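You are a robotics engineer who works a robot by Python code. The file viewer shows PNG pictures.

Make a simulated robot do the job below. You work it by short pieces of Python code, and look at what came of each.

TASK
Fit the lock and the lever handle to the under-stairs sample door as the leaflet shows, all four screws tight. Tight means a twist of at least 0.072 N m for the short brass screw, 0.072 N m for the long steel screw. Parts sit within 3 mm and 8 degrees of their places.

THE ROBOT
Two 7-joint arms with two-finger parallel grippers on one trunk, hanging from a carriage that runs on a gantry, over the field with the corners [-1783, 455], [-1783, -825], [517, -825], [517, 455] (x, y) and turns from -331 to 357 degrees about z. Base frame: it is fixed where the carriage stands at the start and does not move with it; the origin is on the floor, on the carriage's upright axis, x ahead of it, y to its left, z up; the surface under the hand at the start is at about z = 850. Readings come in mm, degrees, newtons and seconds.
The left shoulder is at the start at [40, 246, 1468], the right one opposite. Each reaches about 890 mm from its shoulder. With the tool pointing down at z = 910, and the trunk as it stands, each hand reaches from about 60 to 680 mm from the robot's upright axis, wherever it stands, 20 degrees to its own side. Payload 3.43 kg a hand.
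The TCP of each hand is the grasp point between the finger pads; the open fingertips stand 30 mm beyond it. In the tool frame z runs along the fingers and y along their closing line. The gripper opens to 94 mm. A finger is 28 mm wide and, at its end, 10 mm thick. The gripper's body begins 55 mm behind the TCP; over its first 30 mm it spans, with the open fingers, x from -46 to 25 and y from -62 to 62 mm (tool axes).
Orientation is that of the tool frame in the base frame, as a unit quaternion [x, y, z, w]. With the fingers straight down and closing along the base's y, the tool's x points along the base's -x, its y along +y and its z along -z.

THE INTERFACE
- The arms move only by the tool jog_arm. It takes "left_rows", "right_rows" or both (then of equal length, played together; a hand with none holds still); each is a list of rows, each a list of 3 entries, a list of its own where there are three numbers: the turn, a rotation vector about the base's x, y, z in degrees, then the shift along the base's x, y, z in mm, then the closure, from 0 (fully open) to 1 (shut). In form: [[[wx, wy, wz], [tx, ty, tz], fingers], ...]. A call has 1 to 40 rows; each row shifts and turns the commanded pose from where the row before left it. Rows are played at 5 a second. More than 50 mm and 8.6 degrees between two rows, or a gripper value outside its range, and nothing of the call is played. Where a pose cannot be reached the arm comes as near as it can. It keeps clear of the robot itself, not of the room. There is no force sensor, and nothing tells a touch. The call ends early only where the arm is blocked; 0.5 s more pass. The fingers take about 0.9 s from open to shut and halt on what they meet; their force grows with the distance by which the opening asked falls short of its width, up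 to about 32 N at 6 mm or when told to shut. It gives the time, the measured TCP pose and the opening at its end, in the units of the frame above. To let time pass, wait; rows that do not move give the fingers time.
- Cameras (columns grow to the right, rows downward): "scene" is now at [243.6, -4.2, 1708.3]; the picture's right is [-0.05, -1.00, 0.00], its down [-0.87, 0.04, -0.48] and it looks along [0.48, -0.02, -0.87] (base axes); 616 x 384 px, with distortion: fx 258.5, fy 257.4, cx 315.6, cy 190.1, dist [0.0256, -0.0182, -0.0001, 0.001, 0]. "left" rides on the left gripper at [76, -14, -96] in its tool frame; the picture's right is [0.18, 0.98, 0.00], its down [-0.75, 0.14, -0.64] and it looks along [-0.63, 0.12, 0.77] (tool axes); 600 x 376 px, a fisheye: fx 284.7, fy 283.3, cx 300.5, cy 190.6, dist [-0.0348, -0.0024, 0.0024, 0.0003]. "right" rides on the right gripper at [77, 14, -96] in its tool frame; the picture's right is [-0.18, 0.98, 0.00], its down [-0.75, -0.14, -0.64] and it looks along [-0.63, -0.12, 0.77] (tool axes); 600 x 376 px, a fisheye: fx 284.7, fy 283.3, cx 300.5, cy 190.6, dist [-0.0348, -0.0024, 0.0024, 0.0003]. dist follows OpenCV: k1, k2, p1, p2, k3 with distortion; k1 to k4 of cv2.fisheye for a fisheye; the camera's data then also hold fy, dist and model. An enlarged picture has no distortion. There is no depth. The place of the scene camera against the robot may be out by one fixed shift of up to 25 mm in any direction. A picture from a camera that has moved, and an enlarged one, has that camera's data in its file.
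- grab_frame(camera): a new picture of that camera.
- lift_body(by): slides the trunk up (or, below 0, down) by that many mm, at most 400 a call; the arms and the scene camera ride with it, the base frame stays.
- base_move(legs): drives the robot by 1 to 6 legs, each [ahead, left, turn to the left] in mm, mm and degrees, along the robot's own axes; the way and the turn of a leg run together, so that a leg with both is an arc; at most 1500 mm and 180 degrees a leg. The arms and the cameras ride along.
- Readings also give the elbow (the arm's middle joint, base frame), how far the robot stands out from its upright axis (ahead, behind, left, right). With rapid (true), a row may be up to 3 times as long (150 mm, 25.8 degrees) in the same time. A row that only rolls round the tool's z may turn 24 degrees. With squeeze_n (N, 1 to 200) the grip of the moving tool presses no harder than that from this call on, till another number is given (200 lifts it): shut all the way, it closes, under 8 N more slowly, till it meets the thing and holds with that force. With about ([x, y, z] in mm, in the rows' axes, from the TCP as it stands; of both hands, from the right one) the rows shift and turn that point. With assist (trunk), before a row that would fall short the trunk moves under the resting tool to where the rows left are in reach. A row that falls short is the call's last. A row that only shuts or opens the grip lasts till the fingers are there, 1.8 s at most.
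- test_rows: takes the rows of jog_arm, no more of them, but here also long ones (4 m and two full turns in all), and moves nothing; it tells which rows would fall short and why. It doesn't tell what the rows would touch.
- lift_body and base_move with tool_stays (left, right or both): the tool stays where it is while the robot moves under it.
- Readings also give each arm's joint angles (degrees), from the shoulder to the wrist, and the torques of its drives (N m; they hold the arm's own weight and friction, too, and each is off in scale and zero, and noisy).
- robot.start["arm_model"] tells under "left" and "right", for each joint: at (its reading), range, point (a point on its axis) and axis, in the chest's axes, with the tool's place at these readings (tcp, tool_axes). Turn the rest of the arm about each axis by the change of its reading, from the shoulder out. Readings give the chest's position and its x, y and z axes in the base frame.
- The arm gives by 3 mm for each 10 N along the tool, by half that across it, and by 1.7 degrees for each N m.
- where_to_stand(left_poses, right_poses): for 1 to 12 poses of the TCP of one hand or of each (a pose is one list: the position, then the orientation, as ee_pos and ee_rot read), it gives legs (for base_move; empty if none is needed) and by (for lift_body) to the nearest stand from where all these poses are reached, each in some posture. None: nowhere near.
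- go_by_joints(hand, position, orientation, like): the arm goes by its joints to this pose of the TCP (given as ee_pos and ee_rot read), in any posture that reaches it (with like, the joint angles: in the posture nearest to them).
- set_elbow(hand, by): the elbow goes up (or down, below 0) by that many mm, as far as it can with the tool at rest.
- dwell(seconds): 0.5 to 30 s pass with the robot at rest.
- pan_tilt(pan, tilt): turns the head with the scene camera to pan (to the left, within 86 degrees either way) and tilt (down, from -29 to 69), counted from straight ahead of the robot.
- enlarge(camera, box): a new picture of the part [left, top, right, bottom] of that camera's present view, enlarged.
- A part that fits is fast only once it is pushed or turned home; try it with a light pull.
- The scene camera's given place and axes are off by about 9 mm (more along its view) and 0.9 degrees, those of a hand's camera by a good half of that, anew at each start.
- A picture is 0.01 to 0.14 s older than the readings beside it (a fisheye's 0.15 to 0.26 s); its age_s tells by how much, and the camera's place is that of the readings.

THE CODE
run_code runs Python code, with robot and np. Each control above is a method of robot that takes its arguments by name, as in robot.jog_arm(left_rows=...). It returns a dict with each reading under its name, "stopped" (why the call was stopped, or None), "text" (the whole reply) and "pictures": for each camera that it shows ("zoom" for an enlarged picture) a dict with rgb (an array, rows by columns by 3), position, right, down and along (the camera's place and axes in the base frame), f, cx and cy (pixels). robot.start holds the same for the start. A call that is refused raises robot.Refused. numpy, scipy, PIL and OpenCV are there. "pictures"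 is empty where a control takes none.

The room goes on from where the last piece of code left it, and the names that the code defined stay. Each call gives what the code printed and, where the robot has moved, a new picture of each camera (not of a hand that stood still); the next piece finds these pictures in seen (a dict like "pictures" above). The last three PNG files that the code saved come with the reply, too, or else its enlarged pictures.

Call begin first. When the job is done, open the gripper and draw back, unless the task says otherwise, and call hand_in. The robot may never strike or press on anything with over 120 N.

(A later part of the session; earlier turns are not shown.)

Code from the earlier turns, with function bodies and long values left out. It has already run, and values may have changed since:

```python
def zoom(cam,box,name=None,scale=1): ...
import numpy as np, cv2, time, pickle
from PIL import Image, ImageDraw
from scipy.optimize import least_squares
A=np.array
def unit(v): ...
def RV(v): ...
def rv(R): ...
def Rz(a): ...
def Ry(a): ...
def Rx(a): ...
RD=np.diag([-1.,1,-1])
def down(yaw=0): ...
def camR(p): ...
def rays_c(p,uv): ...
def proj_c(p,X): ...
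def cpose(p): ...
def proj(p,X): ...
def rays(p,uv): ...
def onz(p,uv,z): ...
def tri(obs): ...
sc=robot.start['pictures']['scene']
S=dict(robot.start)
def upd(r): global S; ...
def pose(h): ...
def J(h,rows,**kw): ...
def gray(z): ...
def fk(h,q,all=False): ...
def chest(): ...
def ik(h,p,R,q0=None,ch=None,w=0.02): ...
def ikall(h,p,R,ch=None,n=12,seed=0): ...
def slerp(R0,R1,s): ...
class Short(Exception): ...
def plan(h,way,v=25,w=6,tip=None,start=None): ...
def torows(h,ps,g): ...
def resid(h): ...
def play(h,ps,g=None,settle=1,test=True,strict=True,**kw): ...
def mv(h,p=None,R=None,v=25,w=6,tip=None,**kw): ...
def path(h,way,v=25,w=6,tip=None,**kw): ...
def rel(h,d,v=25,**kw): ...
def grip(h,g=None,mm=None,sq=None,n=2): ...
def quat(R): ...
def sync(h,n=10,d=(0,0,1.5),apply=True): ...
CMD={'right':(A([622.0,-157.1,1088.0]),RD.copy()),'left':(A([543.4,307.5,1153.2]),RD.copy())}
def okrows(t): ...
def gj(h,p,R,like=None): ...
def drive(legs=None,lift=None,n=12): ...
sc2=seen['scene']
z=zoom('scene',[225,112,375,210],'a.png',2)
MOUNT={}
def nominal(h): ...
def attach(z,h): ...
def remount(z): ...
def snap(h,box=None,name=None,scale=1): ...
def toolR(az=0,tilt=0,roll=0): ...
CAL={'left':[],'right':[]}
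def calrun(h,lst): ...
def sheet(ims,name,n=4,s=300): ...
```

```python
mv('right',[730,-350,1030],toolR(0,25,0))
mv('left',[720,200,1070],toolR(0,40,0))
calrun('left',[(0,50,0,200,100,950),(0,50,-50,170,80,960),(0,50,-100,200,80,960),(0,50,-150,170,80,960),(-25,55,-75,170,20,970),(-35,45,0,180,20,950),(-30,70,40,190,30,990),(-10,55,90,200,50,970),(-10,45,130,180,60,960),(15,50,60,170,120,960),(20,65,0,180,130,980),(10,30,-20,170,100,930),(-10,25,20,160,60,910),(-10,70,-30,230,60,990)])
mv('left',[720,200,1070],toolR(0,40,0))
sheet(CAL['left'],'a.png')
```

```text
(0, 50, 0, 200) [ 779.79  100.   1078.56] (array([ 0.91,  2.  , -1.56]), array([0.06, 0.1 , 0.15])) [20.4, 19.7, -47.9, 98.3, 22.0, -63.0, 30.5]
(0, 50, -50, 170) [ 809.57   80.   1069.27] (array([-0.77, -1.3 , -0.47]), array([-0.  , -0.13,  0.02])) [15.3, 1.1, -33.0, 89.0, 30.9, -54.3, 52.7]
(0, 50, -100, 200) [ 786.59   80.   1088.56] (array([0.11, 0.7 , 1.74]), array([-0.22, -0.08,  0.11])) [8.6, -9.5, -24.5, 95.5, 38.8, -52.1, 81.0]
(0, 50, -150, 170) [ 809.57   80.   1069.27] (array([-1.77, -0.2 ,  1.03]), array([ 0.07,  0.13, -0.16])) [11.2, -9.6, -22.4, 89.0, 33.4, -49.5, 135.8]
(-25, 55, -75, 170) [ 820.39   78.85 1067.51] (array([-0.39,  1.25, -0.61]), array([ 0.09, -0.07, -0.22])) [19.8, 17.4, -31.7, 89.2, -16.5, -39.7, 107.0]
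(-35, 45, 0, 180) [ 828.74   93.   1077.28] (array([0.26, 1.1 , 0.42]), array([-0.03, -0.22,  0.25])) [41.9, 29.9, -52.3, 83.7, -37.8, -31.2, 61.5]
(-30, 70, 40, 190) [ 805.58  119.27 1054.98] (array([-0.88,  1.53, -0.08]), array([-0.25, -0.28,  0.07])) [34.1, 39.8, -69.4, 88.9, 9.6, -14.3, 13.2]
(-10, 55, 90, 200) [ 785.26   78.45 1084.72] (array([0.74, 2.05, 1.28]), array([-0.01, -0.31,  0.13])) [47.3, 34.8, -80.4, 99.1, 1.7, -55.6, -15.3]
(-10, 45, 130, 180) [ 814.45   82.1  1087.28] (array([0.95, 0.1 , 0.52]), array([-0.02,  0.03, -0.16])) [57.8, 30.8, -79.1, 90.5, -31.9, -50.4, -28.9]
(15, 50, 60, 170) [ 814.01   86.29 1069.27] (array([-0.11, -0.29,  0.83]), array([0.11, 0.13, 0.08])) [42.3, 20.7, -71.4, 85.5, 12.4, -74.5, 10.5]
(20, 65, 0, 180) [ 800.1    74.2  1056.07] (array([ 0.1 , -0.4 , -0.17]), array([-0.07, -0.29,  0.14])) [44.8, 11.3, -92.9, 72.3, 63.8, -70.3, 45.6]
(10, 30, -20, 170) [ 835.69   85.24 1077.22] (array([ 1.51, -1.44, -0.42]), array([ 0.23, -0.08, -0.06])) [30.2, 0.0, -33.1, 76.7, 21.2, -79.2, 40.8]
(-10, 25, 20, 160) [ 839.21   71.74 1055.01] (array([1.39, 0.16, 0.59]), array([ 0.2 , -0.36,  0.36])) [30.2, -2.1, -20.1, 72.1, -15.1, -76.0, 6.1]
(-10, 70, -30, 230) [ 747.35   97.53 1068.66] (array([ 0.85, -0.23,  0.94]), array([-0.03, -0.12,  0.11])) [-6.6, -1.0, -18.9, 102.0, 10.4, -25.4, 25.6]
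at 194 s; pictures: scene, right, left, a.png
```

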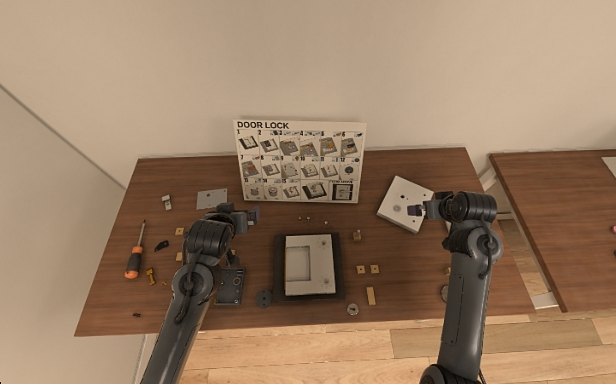

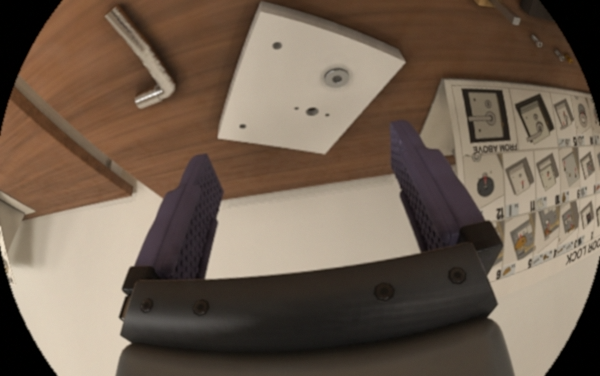

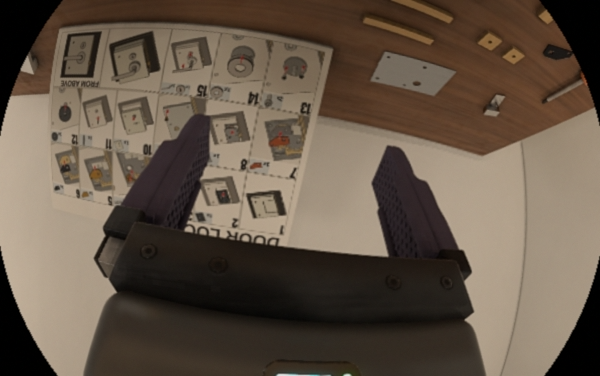

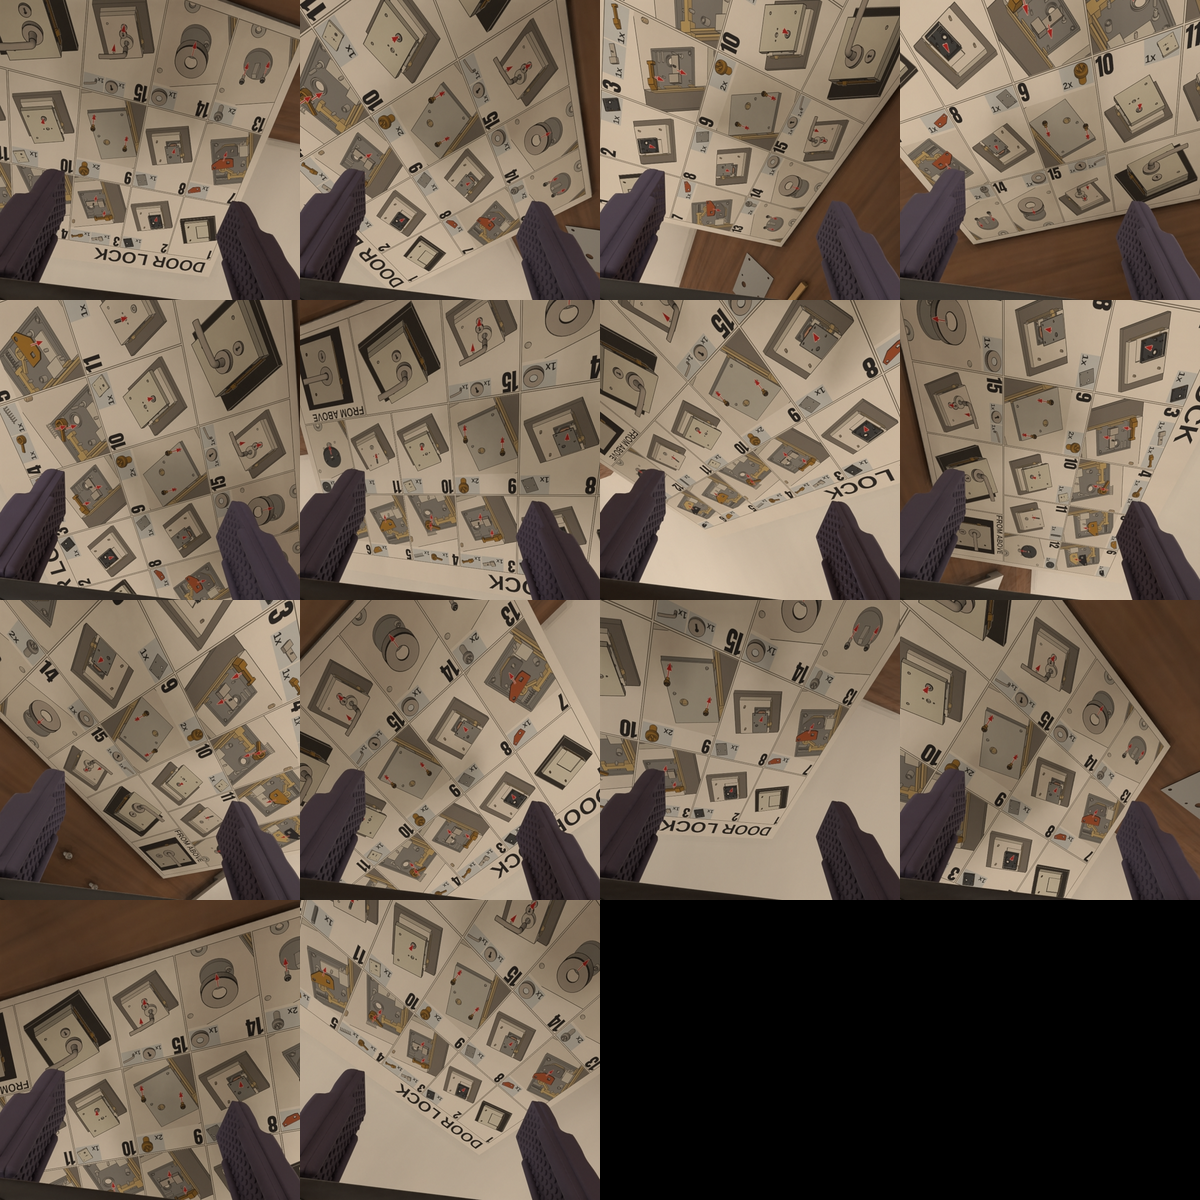

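```python
def warp(p,O,U,V,w,h,ppm,gray_=False,interp=cv2.INTER_CUBIC):
    u,v=np.meshgrid(np.arange(int(w*ppm))/ppm,np.arange(int(h*ppm))/ppm)
    X=A(O)+u.reshape(-1,1)*A(U)+v.reshape(-1,1)*A(V)
    uv=proj(p,X).astype(np.float32).reshape(u.shape+(2,))
    C,R=cpose(p); front=((X-C)@R[:,2]>0).reshape(u.shape) | ('dist' in p)
    uv[~front]=-10
    im=cv2.remap(p['rgb'],uv[...,0],uv[...,1],interp)
    return im,uv
O=A([1044,228,1095.]);U=unit(A([851,-177,0])-A([880,243,0]));V=unit(A([880,243,850.])-O);V=unit(V-U*(U@V)); ppm=2
ref,_=warp(z,O-U*10-V*10,U,V,440,320,ppm); 
def norm_(g):
    g=cv2.GaussianBlur(g.astype(np.float32),(0,0),1.2); m=cv2.GaussianBlur(g,(0,0),10); s=np.sqrt(cv2.GaussianBlur((g-m)**2,(0,0),14))+4
    return (g-m)/s
g_=lambda im: cv2.cvtColor(im,cv2.COLOR_RGB2GRAY)
sift=cv2.SIFT_create(); k0,d0=sift.detectAndCompute(g_(ref),None)
def fmask(p):
    m=np.ones(p['rgb'].shape[:2],np.uint8)*255
    if p['h']=='right': m[400:,:180]=0; m[335:,450:]=0
    else: m[315:,:150]=0; m[385:,420:]=0; m[545:]=0
    return m
Hs=[]
allc=CAL['right']+CAL['left']
for p in allc:
    im,uv=warp(p,O-U*10-V*10,U,V,440,320,ppm); m=cv2.remap(fmask(p),uv[...,0],uv[...,1],cv2.INTER_NEAREST)
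    m=cv2.erode(m,np.ones((9,9),np.uint8))
    k,d=sift.detectAndCompute(g_(im),m); ms=[a for a,b in cv2.BFMatcher().knnMatch(d,d0,k=2) if a.distance<0.8*b.distance and np.linalg.norm(A(k[a.queryIdx].pt)-k0[a.trainIdx].pt)<80]
    a=A([k0[x.trainIdx].pt for x in ms]); b=A([k[x.queryIdx].pt for x in ms])
    H,inl=cv2.findHomography(a,b,cv2.RANSAC,2.5)
    # homography ref px -> picture px
    pts=a[inl.ravel()>0]; bb=cv2.perspectiveTransform(pts[None],H)[0]
    X=O-U*10-V*10+bb[:,:1]/ppm*U+bb[:,1:]/ppm*V
    H2,_=cv2.findHomography(pts,proj(p,X),0); Hs.append(H2); print(len(ms),inl.sum(),end=' | ')
def toref(p,H):
    im=cv2.warpPerspective(p['rgb'],H,ref.shape[1::-1],flags=cv2.INTER_CUBIC|cv2.WARP_INVERSE_MAP)
    m=cv2.warpPerspective(fmask(p),H,ref.shape[1::-1],flags=cv2.INTER_NEAREST|cv2.WARP_INVERSE_MAP)
    m=cv2.erode(m,np.ones((15,15),np.uint8)); m[:35]=0;m[-35:]=0;m[:,:35]=0;m[:,-35:]=0
    return im,m
T=norm_(g_(ref))
for it in range(2):
    acc=np.zeros(T.shape);wt=np.zeros(T.shape)+1e-3; accc=np.zeros(ref.shape)
    for i,p in enumerate(allc):
        im,m=toref(p,Hs[i]); cc,W=cv2.findTransformECC(T,norm_(g_(im)),np.eye(3,dtype=np.float32),cv2.MOTION_HOMOGRAPHY,(3,30,1e-5),m,1)
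        Hs[i]=Hs[i]@W; im,m=toref(p,Hs[i]); acc+=norm_(g_(im))*(m>0); wt+=m>0; accc+=im*(m>0)[...,None]; print(round(cc,2),end=' ')
    T=(acc/wt).astype(np.float32)
Image.fromarray((accc/wt[...,None]).astype(np.uint8)).resize((1760,1280),Image.BICUBIC).save('a.png')
```

```text
306 293 | 259 246 | 280 270 | 267 261 | 279 269 | 299 283 | 178 168 | 304 282 | 247 229 | 260 247 | 222 211 | 225 221 | 186 182 | 341 325 | 338 330 | 257 238 | 290 282 | 233 221 | 268 258 | 395 381 | 355 342 | 439 418 | 327 321 | 285 275 | 233 225 | 221 204 | 172 166 | 386 375 | 0.97 0.97 0.96 0.96 0.96 0.97 0.95 0.96 0.96 0.97 0.96 0.97 0.97 0.97 0.97 0.97 0.97 0.97 0.97 0.97 0.97 0.97 0.97 0.97 0.97 0.97 0.97 0.97 0.99 0.99 0.99 0.99 0.99 0.99 0.98 0.99 0.99 0.99 0.99 0.99 0.99 0.99 0.99 0.99 0.99 0.99 0.99 0.99 0.99 0.99 0.99 0.99 0.99 0.99 0.99 0.99
at 194 s; pictures: a.png
```

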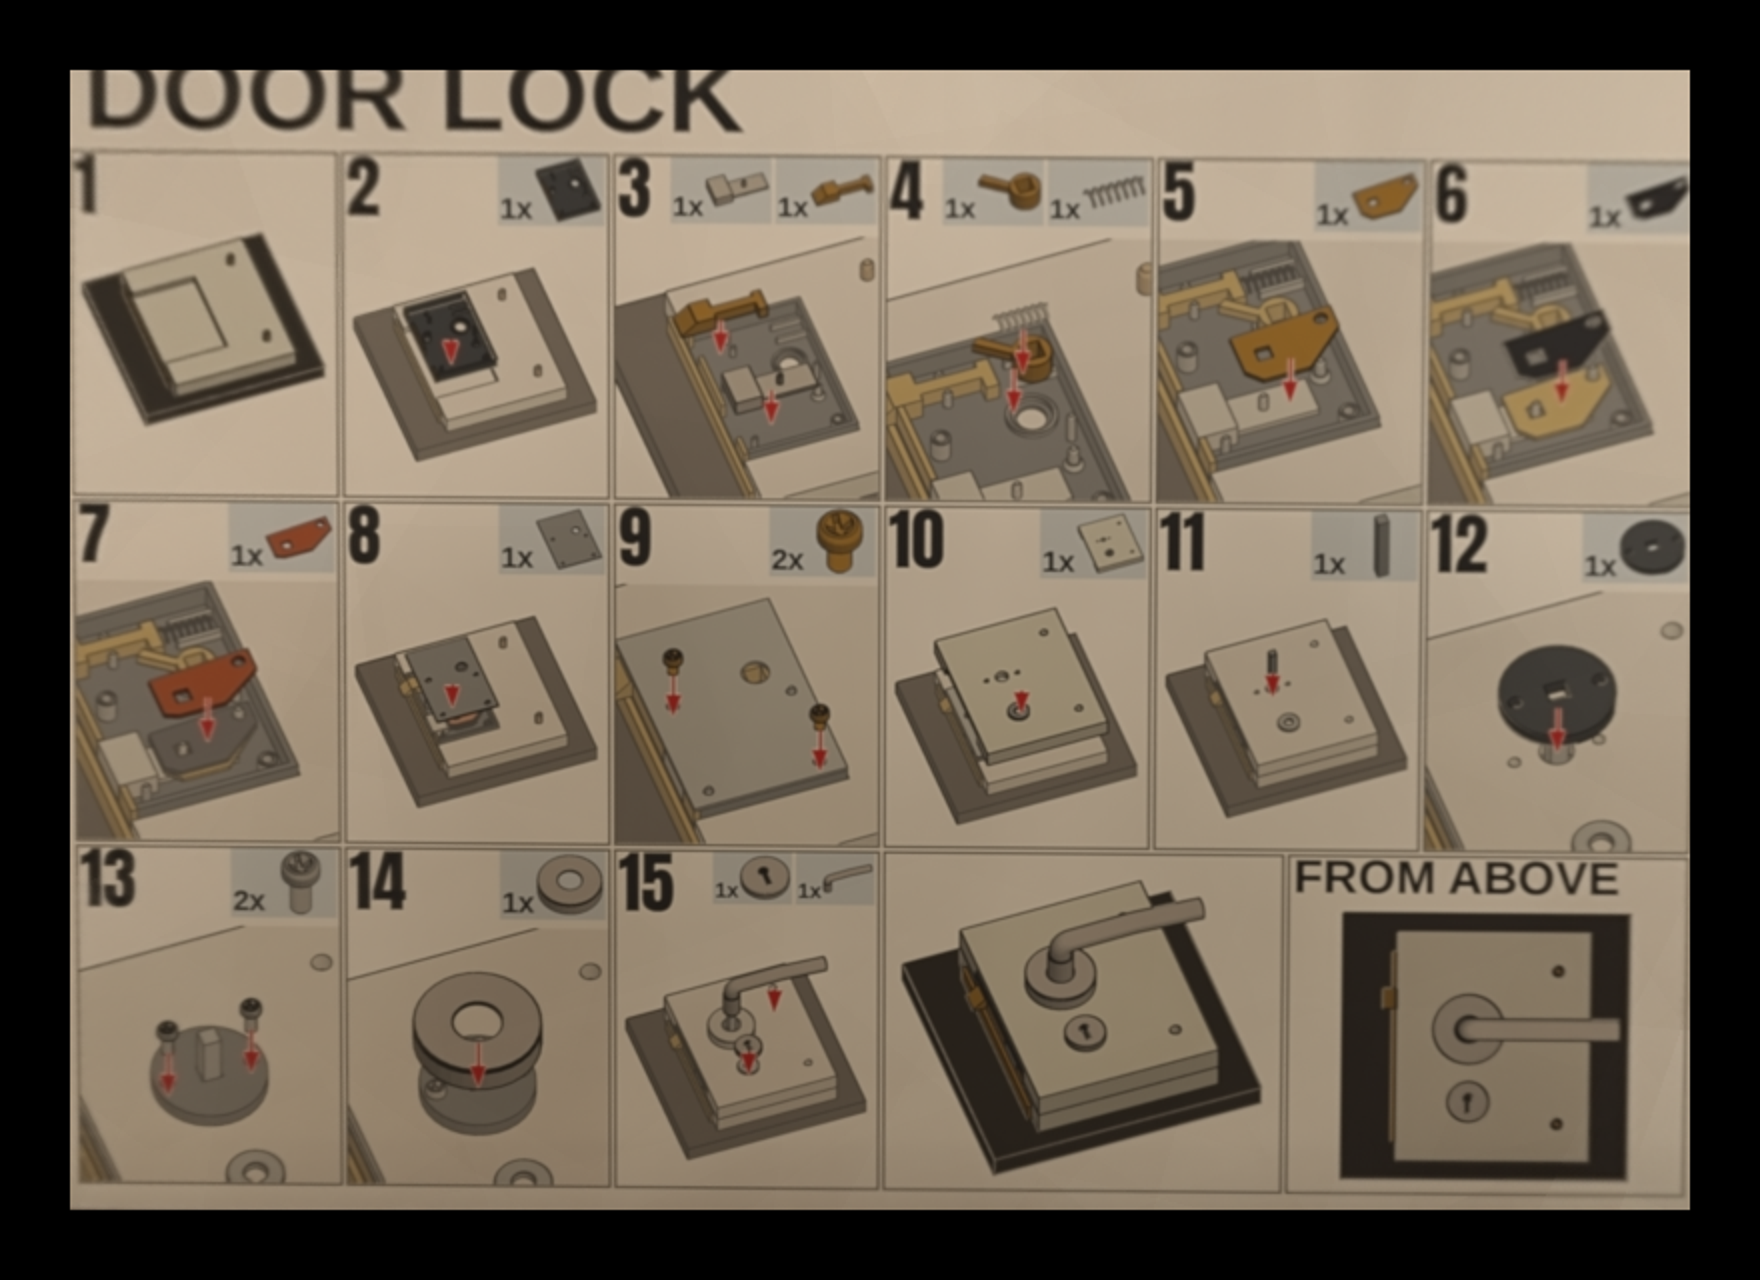

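```python
OBS=[]
for p,H in zip(allc,Hs):
    im,m=toref(p,H); yy,xx=np.mgrid[40:600:40,40:840:40]; k=m[yy,xx]>0
    a=np.c_[xx[k],yy[k]].astype(float); OBS.append((a,cv2.perspectiveTransform(a[None],H)[0]))
O0=O-U*10-V*10
def planeX(x,a):
    u=a[:,:1]/ppm-220; v=a[:,1:]/ppm-160
    return O0+U*220+V*160+x[0:3]+(u*(U+x[3:6]/200)+v*(V+x[6:9]/200))/(1+x[9]*u/4e4+x[10]*v/4e4)
NOM={h:nominal(h) for h in CMD}
def solve(sp,sr,extra=False):
    n=len(allc)
    def camp(x,i):
        p=allc[i]; j=11+(0 if p['h']=='right' else 6); c,Rm=NOM[p['h']]; c=c+x[j:j+3]; Rm=RV(x[j+3:j+6])@Rm
        P,R=p['tool']; e=x[29+6*i:35+6*i]; P=P+e[:3]+(x[23:26] if p['h']=='left' else -x[23:26]); R=RV(e[3:])@R
        return P+R@c,R@Rm
    def f(x):
        out=[]
        for i,p in enumerate(allc):
            C,R=camp(x,i); a,uv=OBS[i]; q=dict(p); 
            if extra: q['f']=p['f']*(1+x[26]/100); q['cx']=p['cx']+x[27]; q['cy']=p['cy']+x[28]
            out.append(((proj_c(q,(planeX(x,a)-C)@R)-uv)/0.1/np.sqrt(len(a)/8)).ravel())
        e=x[29:].reshape(-1,6); out+=[(e[:,:3]/sp).ravel(),(e[:,3:]/sr).ravel(),x[26:29]*0.01]
        return np.concatenate(out)
    s=least_squares(f,np.zeros(29+6*n),max_nfev=12); x=s.x
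    cov=np.linalg.inv(s.jac.T@s.jac); sd=np.sqrt(np.diag(cov))
    print('cost',s.cost,'right',x[11:17],sd[11:17],'left',x[17:23],'off',x[23:26],sd[23:26],'intr',x[26:29],sd[26:29]); return x,s
t=time.time()
x,s=solve(0.3,0.1,True); print(time.time()-t)
for i,p in enumerate(allc): print(p['h'],x[29+6*i:35+6*i],'read-cmd',p['read'][0]-p['tool'][0],rv(p['read'][1]@p['tool'][1].T))
```

```text
cost 205.12907202829382 right [ 3.57 -1.04  2.39 -0.74 -0.28 -0.02] [0.21 0.15 0.41 0.03 0.03 0.07] left [ 3.64  1.03 -4.92  0.04  0.05 -0.14] off [ 0.41  0.16 -0.55] [0.16 0.15 0.16] intr [ 0.1  -0.33 -0.2 ] [0.04 0.07 0.17]
11.883373737335205
right [ 0.42  0.11  0.06  0.16 -0.11 -0.13] read-cmd [-0.49 -0.5   1.04] [ 0.1  -0.31 -0.21]
right [ 0.28  0.26 -0.67  0.12  0.08 -0.18] read-cmd [-0.63  0.4   0.55] [-0.05 -0.06 -0.16]
right [-0.    0.25 -0.33  0.11 -0.15 -0.07] read-cmd [-0.79  0.6   0.84] [-0.05 -0.32 -0.15]
right [ 1.04 -0.01 -1.25  0.03 -0.    0.13] read-cmd [-0.47  0.8   0.03] [-0.04  0.03  0.17]
right [-0.1   0.3   0.35 -0.04  0.04  0.17] read-cmd [-1.72 -0.71  0.23] [-0.02 -0.06  0.09]
right [ 0.03 -0.16  0.31  0.   -0.02  0.11] read-cmd [-0.53 -0.85  1.59] [ 0.06 -0.26  0.02]
right [-0.79 -0.86  0.21 -0.26  0.11  0.18] read-cmd [-0.65  0.47  2.46] [-0.03  0.02  0.21]
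right [ 0.25 -0.1   0.32  0.07 -0.05 -0.23] read-cmd [-0.46 -0.35  0.78] [ 0.   -0.24  0.05]
right [-0.58 -0.15  0.22  0.12  0.07  0.23] read-cmd [-0.62  0.87  1.09] [0.26 0.05 0.26]
right [-1.04  0.02 -0.17  0.17  0.02  0.07] read-cmd [-1.21  1.08  0.45] [ 0.18 -0.26  0.2 ]
right [-0.18  0.07  0.76 -0.13  0.09  0.1 ] read-cmd [-0.42  0.3   2.75] [-0.11 -0.1   0.  ]
right [-0.39 -0.23  0.   -0.12  0.16  0.07] read-cmd [-0.89 -0.66  0.48] [-0.2   0.02  0.06]
right [ 0.46  0.16  0.04 -0.03 -0.16  0.01] read-cmd [0.43 0.21 1.15] [ 0.12 -0.37 -0.18]
right [ 0.59  0.34  0.16  0.11 -0.06 -0.03] read-cmd [0.85 0.53 0.14] [ 0.13 -0.29 -0.09]
left [ 0.18  1.19 -0.97  0.01  0.17  0.2 ] read-cmd [ 0.91  2.   -1.56] [0.06 0.1  0.15]
left [-0.01 -0.47 -0.3  -0.05 -0.07  0.05] read-cmd [-0.77 -1.3  -0.47] [-0.   -0.13  0.02]
left [-0.64 -0.17  0.24 -0.29  0.01  0.11] read-cmd [0.11 0.7  1.74] [-0.22 -0.08  0.11]
left [-1.35  0.53  0.37 -0.01  0.13  0.09] read-cmd [-1.77 -0.2   1.03] [ 0.07  0.13 -0.16]
left [-0.49  0.02 -0.18  0.08 -0.15 -0.27] read-cmd [-0.39  1.25 -0.61] [ 0.09 -0.07 -0.22]
left [-0.14 -0.36 -0.12 -0.04 -0.06 -0.09] read-cmd [0.26 1.1  0.42] [-0.03 -0.22  0.25]
left [-0.67  0.16  0.41 -0.11 -0.12 -0.13] read-cmd [-0.88  1.53 -0.08] [-0.25 -0.28  0.07]
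left [-0.25  1.29  0.75  0.16 -0.18  0.06] read-cmd [0.74 2.05 1.28] [-0.01 -0.31  0.13]
left [ 0.75 -0.15  0.11  0.04  0.08 -0.09] read-cmd [0.95 0.1  0.52] [-0.02  0.03 -0.16]
left [ 0.2  -0.58 -0.01  0.09  0.21 -0.11] read-cmd [-0.11 -0.29  0.83] [0.11 0.13 0.08]
left [ 0.55  0.4   0.24 -0.13 -0.13 -0.  ] read-cmd [ 0.1  -0.4  -0.17] [-0.07 -0.29  0.14]
left [ 0.73 -1.11 -0.37 -0.04  0.12 -0.16] read-cmd [ 1.51 -1.44 -0.42] [ 0.23 -0.08 -0.06]
left [ 0.85 -0.81 -0.59  0.08 -0.11  0.14] read-cmd [1.39 0.16 0.59] [ 0.2  -0.36  0.36]
left [ 0.32  0.05  0.43 -0.05 -0.05  0.11] read-cmd [ 0.85 -0.23  0.94] [-0.03 -0.12  0.11]
at 194 s; pictures: none, as the robot has not moved
```

```python
def solve2(sp=0.55,sr=0.13):
    n=len(allc); K=35
    def toolp(x,i):
        p=allc[i]; j=23+(0 if p['h']=='right' else 6); P,R=p['tool']; e=x[K+6*i:K+6+6*i]
        return P+e[:3]+x[j:j+3],RV(e[3:])@R@RV(x[j+3:j+6])
    def f(x):
        out=[]
        for i,p in enumerate(allc):
            j=11+(0 if p['h']=='right' else 6); c,Rm=NOM[p['h']]; c=c+x[j:j+3]; Rm=RV(x[j+3:j+6])@Rm
            P,R=toolp(x,i); a,uv=OBS[i]
            out.append(((proj_c(p,(planeX(x,a)-(P+R@c))@(R@Rm))-uv)/0.12/np.sqrt(len(a)/8)).ravel())
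            out.append((p['read'][0]-P)/0.7); out.append(rv(p['read'][1]@R.T)/0.06)
        e=x[K:].reshape(-1,6); out+=[(e[:,:3]/sp).ravel(),(e[:,3:]/sr).ravel()]
        return np.concatenate(out)
    s=least_squares(f,np.zeros(K+6*n),max_nfev=12); x=s.x
    sd=np.sqrt(np.diag(np.linalg.inv(s.jac.T@s.jac)))
    print('cost',s.cost,'right',x[11:17],sd[11:17],'left',x[17:23],'\noffR',x[23:29],'offL',x[29:35],sd[29:35])
    print('e sd',x[K:].reshape(-1,6).std(0)); E=A([np.r_[p['read'][0]-toolp(x,i)[0],rv(p['read'][1]@toolp(x,i)[1].T)] for i,p in enumerate(allc)]); print('read sd',E.std(0))
    return x,[toolp(x,i) for i in range(n)]
x,TP=solve2()
for h,j,k in (('right',11,23),('left',17,29)):
    MOUNT[h]=(NOM[h][0]+x[j:j+3],RV(x[j+3:j+6])@NOM[h][1]); CMD[h]=(CMD[h][0]+x[k:k+3],CMD[h][1]@RV(x[k+3:k+6]))
print(MOUNT); pickle.dump(MOUNT,open('mount.pkl','wb'))
print('leaflet',planeX(x,A([[0,0],[880,0],[0,640],[880,640.]])))
def draw(p,polys,name,scale=2,col=(0,255,0)):
    im=Image.fromarray(p['rgb']); im=im.resize((int(im.width*scale),int(im.height*scale)),Image.BICUBIC); d=ImageDraw.Draw(im)
    for P in polys:
        uv=(proj(p,P)+0.5)*scale-0.5
        if len(uv)==1: u,v=uv[0]; d.line([u-6,v,u+6,v],fill=col); d.line([u,v-6,u,v+6],fill=col)
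        else: d.line([tuple(a) for a in uv],fill=col)
    if name: im.save(name)
    return A(im)
def T2W(h,X): p,R=CMD[h]; return p+np.atleast_2d(A(X,float))@R.T
for h,nm in (('right','a.png'),('left','b.png')):
    p=snap(h,[150,70,450,280]); draw(p,[T2W(h,[[-14,s*47,-10],[-14,s*47,30],[14,s*47,30],[14,s*47,-10],[-14,s*47,-10]]) for s in(1,-1)]+[T2W(h,[0,0,0]),T2W(h,[0,0,30])],nm)
```

```text
cost 208.72137121647518 right [ 3.06 -0.84  2.77 -0.78 -0.16  0.02] [0.2  0.15 0.42 0.02 0.02 0.04] left [ 3.15  1.47 -4.02  0.15  0.07 -0.07] 
offR [-0.43  0.2   1.03  0.03 -0.17  0.  ] offL [ 0.09  0.32  0.23 -0.12 -0.06 -0.03] [0.22 0.23 0.22 0.04 0.04 0.04]
e sd [0.6  0.6  0.5  0.12 0.12 0.13]
read sd [0.53 0.66 0.6  0.07 0.05 0.09]
{'right': (array([ 80.06,  13.16, -93.23]), array([[-0.19, -0.75, -0.63],
       [ 0.98, -0.15, -0.11],
       [-0.01, -0.64,  0.77]])), 'left': (array([  79.15,  -12.53, -100.02]), array([[ 0.19, -0.75, -0.63],
       [ 0.98,  0.14,  0.12],
       [ 0.  , -0.64,  0.77]]))}
leaflet [[1031.46  238.43 1120.67]
 [1001.2  -192.52 1123.  ]
 [ 870.06  253.84  839.85]
 [ 839.71 -185.4   843.06]]
at 194 s; pictures: a.png, b.png
```

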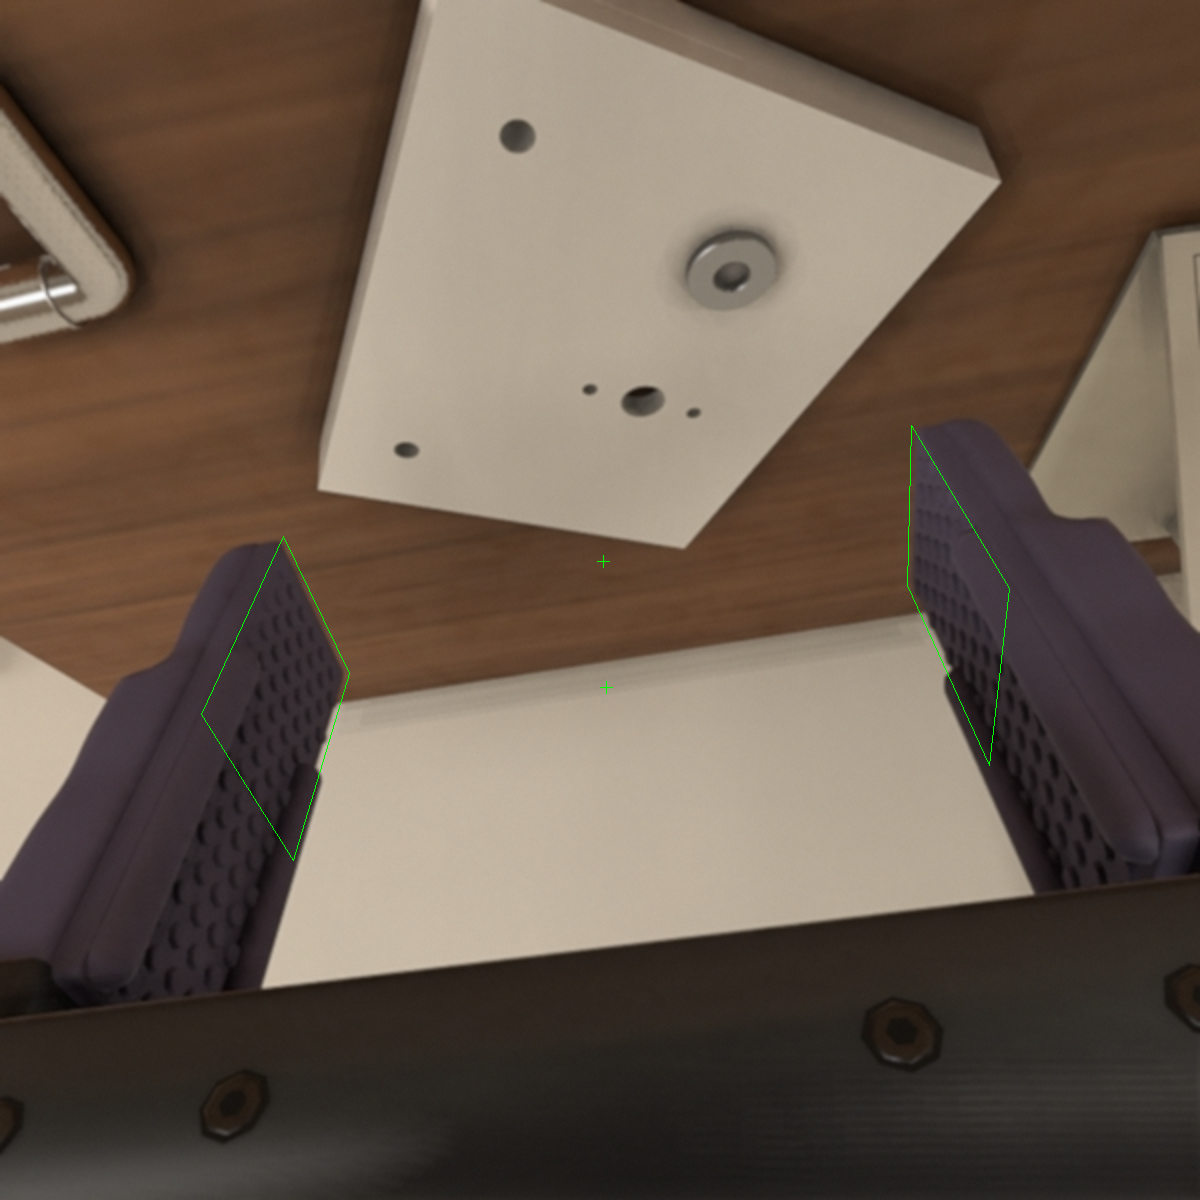

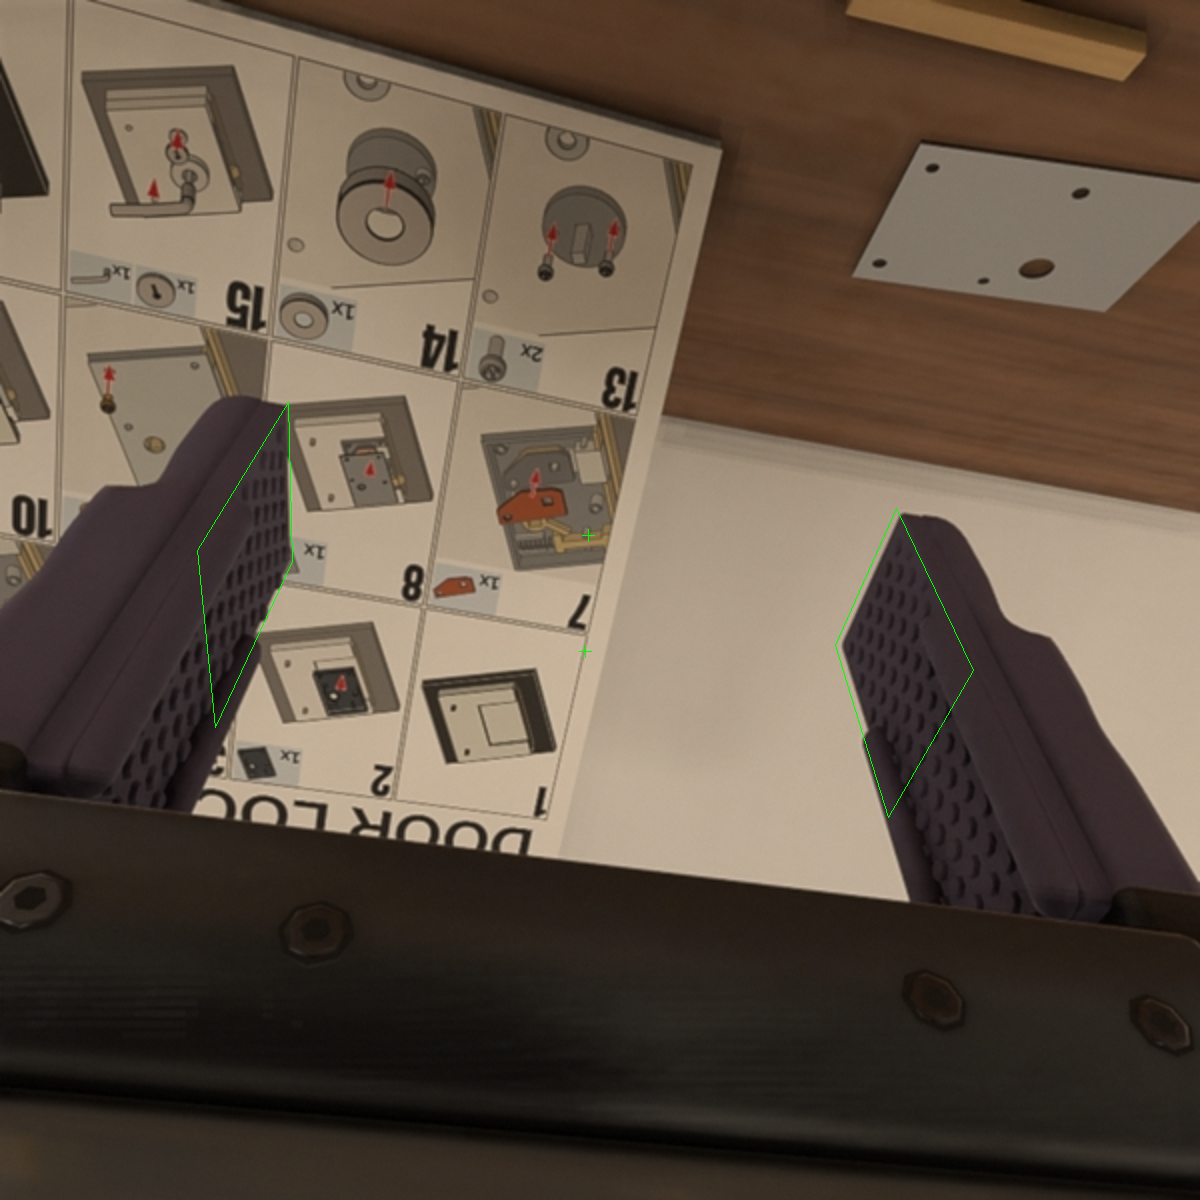

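```python
RAW={h:{k:v for k,v in robot.start['pictures'][h].items() if k in('f','fy','cx','cy','dist','model')} for h in CMD}
def view(h,X,half,name=None,scale=1):
    p=attach(dict(RAW[h]),h); X=A(X,float); uv=proj(p,X)[0]; d=np.linalg.norm(X-p['C'])
    r=max(half/d*284,25)
    box=A([uv[0]-r,uv[1]-r,uv[0]+r,uv[1]+r]); box=np.clip(box,[0,0,0,0],[600,376,600,376])
    return snap(h,np.round(box),name,scale)
def ortho(p,c,z,half,name=None,px=900,step=None,marks=(),yaw=0,gain=1,polys=()):
    """top view: picture up = +x, picture left = +y (turned by yaw)"""
    ppm=px/(2*half); ex=Rz(yaw)@[1,0,0]; ey=Rz(yaw)@[0,1,0]; c3=A([c[0],c[1],z])
    im,_=warp(p,c3+half*ex+half*ey,-ey,-ex,2*half,2*half,ppm)
    if gain!=1: im=(255*(im/255.)**(1/gain)).astype(np.uint8)
    I=Image.fromarray(im); d=ImageDraw.Draw(I); step=step or (5 if half<=25 else 10 if half<=70 else 20)
    cx,cy=(c[0],c[1]) if yaw==0 else (0,0)
    for x in np.arange(np.ceil((cx-half)/step)*step,cx+half,step):
        v=(cx+half-x)*ppm; d.line([0,v,8,v],fill=(255,255,0)); d.text((10,v-5),'%g'%x,fill=(255,255,0))
    for y in np.arange(np.ceil((cy-half)/step)*step,cy+half,step):
        u=(cy+half-y)*ppm; d.line([u,0,u,8],fill=(255,255,0)); d.text((u-8,10),'%g'%y,fill=(255,255,0))
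    def px_(X):
        X=np.atleast_2d(A(X,float))
        if X.shape[1]==2: X=np.c_[X,np.full(len(X),z)]
        C=cpose(p)[0]; X=C+(X-C)*((z-C[2])/(X[:,2]-C[2]))[:,None]
        return np.c_[(half-(X-c3)@ey)*ppm,(half-(X-c3)@ex)*ppm]
    for m in marks:
        u,v=px_(m)[0]; d.line([u-6,v,u+6,v],fill=(0,255,0)); d.line([u,v-6,u,v+6],fill=(0,255,0))
    for P in polys: d.line([tuple(a) for a in px_(P)],fill=(0,255,0))
    if name: I.save(name)
    O_=dict(p=p,c=c3,ex=ex,ey=ey,half=half,ppm=ppm,rgb=A(I),raw=im)
    return O_
def oxy(o,uv,z=None):
    uv=np.atleast_2d(A(uv,float)); X=o['c']+(o['half']-uv[:,:1]/o['ppm'])*o['ey']+(o['half']-uv[:,1:]/o['ppm'])*o['ex']
    if z is not None: C=cpose(o['p'])[0]; X=C+(X-C)*((z-C[2])/(X[:,2]-C[2]))[:,None]
    return X.squeeze()
def otri(obs): return tri([(o['p'],proj(o['p'],oxy(o,uv))[0]) for o,uv in obs])
mv('left',[640,265,950],toolR(0,10,0))
print(S['left_joint angles'])
mv('left',[610,265,930],toolR(0,0,0),settle=2)
print(S['left_joint angles'])
c1=view('left',[580,255,855],70,'a.png',2); o1=ortho(c1,[580,255],852,70,'b.png',1120,gain=1.5)
```

```text
[-3.3, -0.8, 5.1, 99.9, -8.4, -86.6, 3.3]
[-2.7, -0.7, 4.8, 96.7, -8.2, -94.1, 3.3]
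at 197 s; pictures: scene, left, a.png, b.png
```

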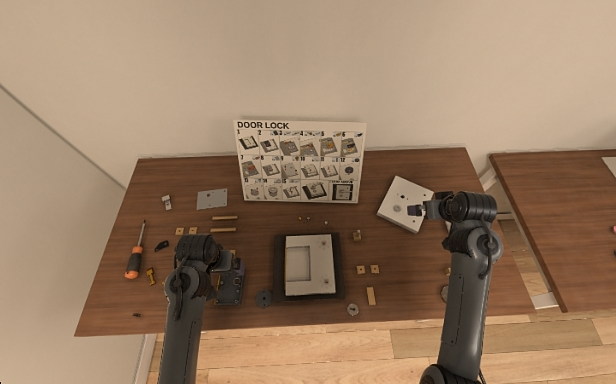

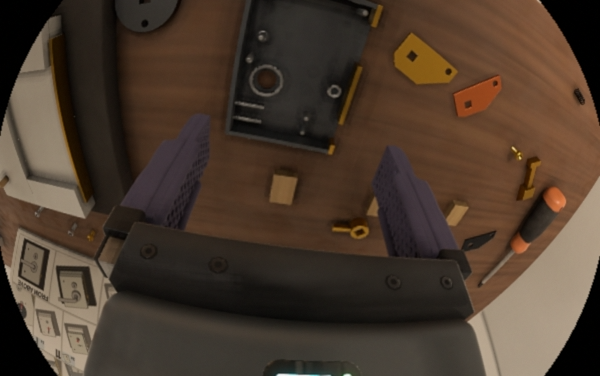

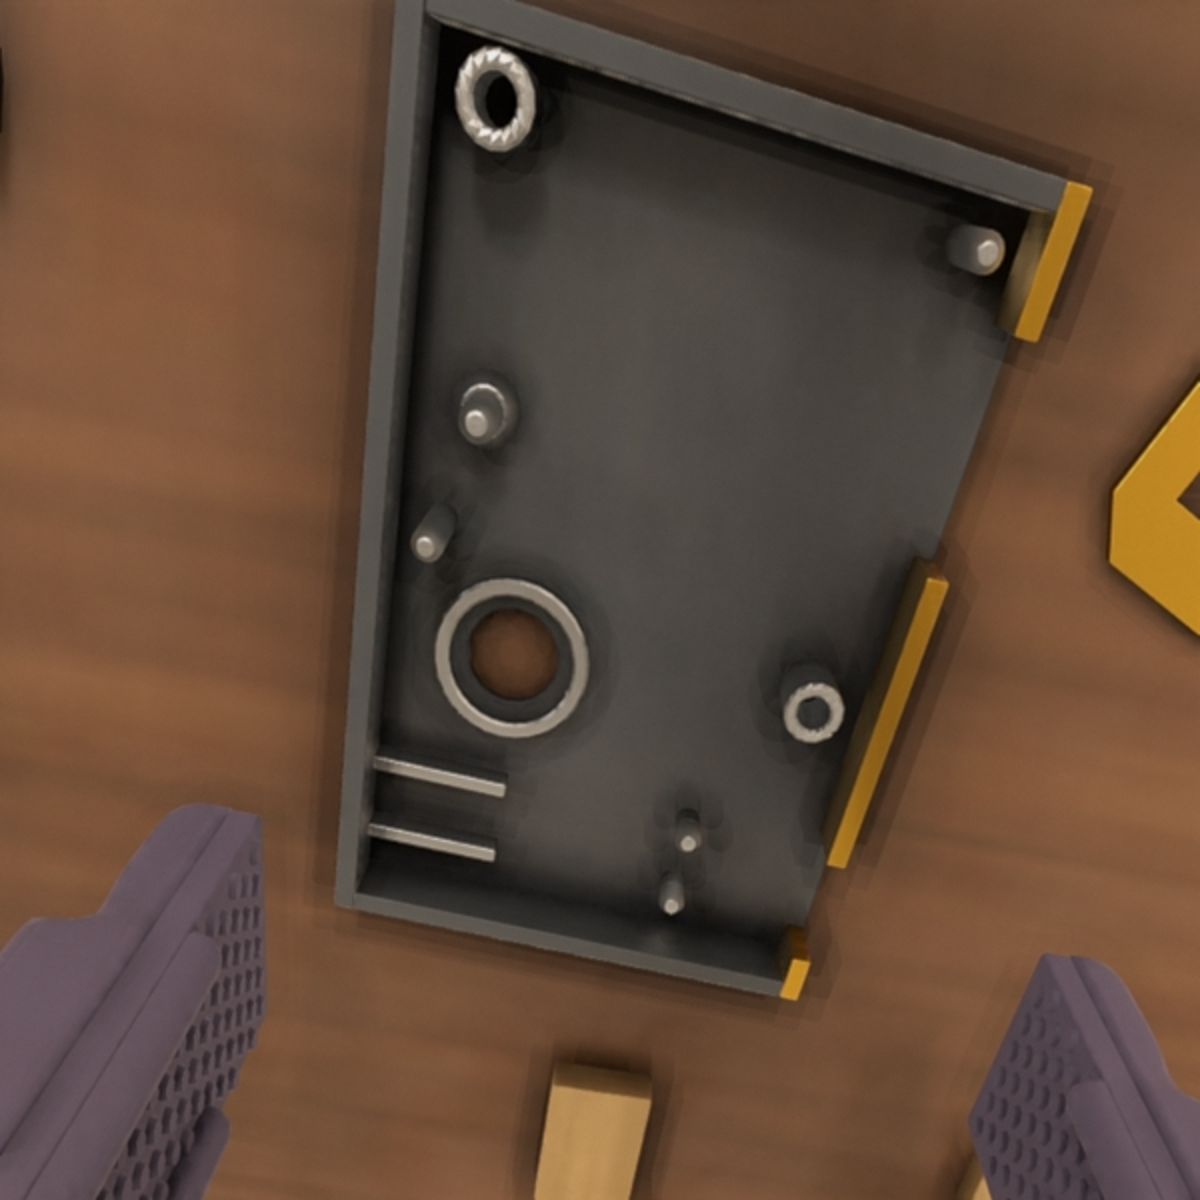

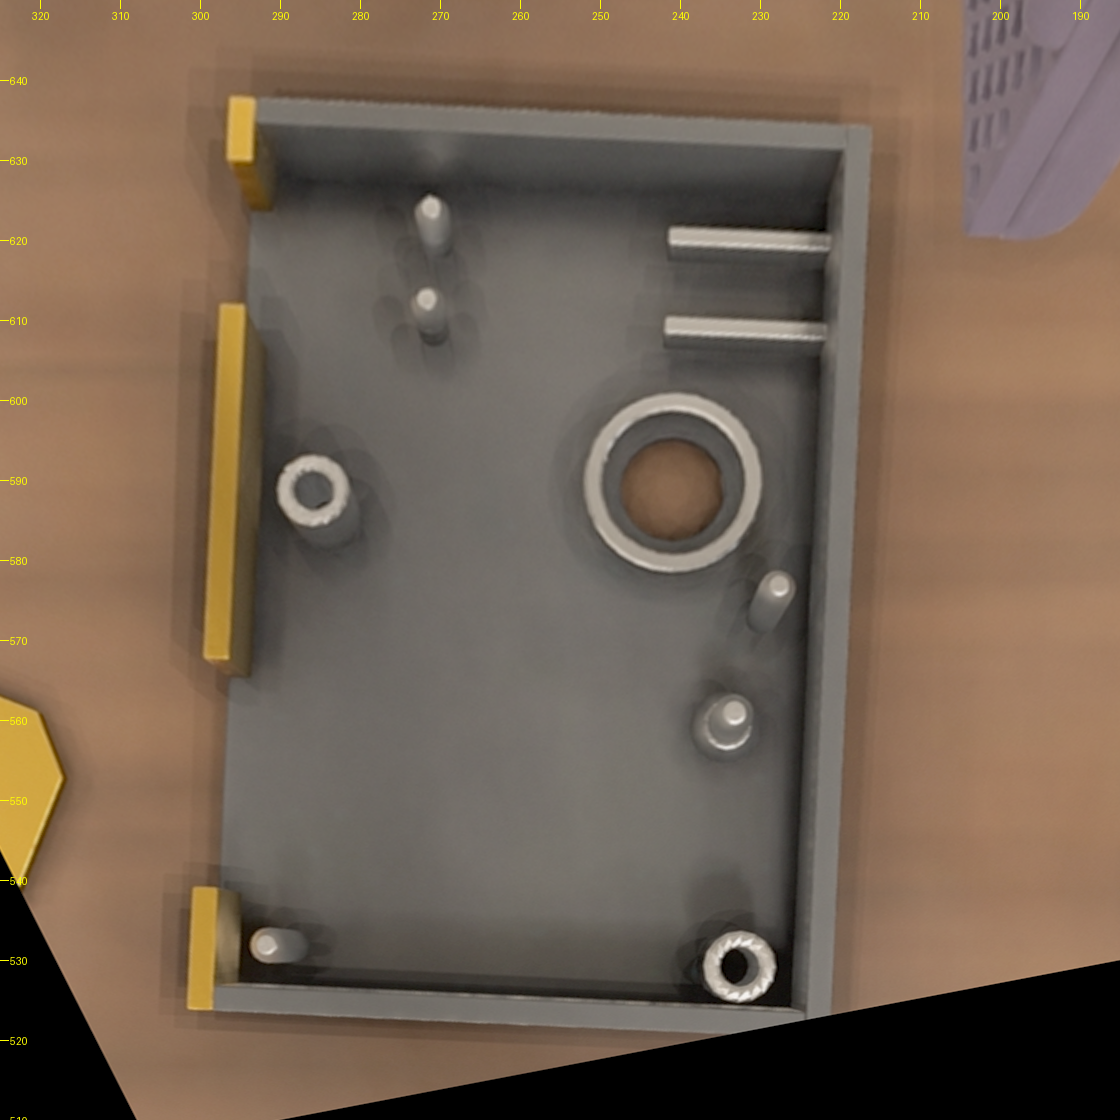

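```python
mv('left',[535,285,920],toolR(0,10,0),settle=2)
print(S['left_joint angles'],resid('left'))
c2=view('left',[580,255,855],70,'a.png',2); o2=ortho(c2,[580,255],852,70,'b.png',1120,gain=1.5)
```

```text
[-20.3, -3.8, 10.3, 110.4, -10.6, -79.7, -0.3] (array([ 0.4, -0.8, -0.6]), array([ 0.11, -0.1 ,  0.01]))
at 199 s; pictures: scene, left, a.png, b.png
```

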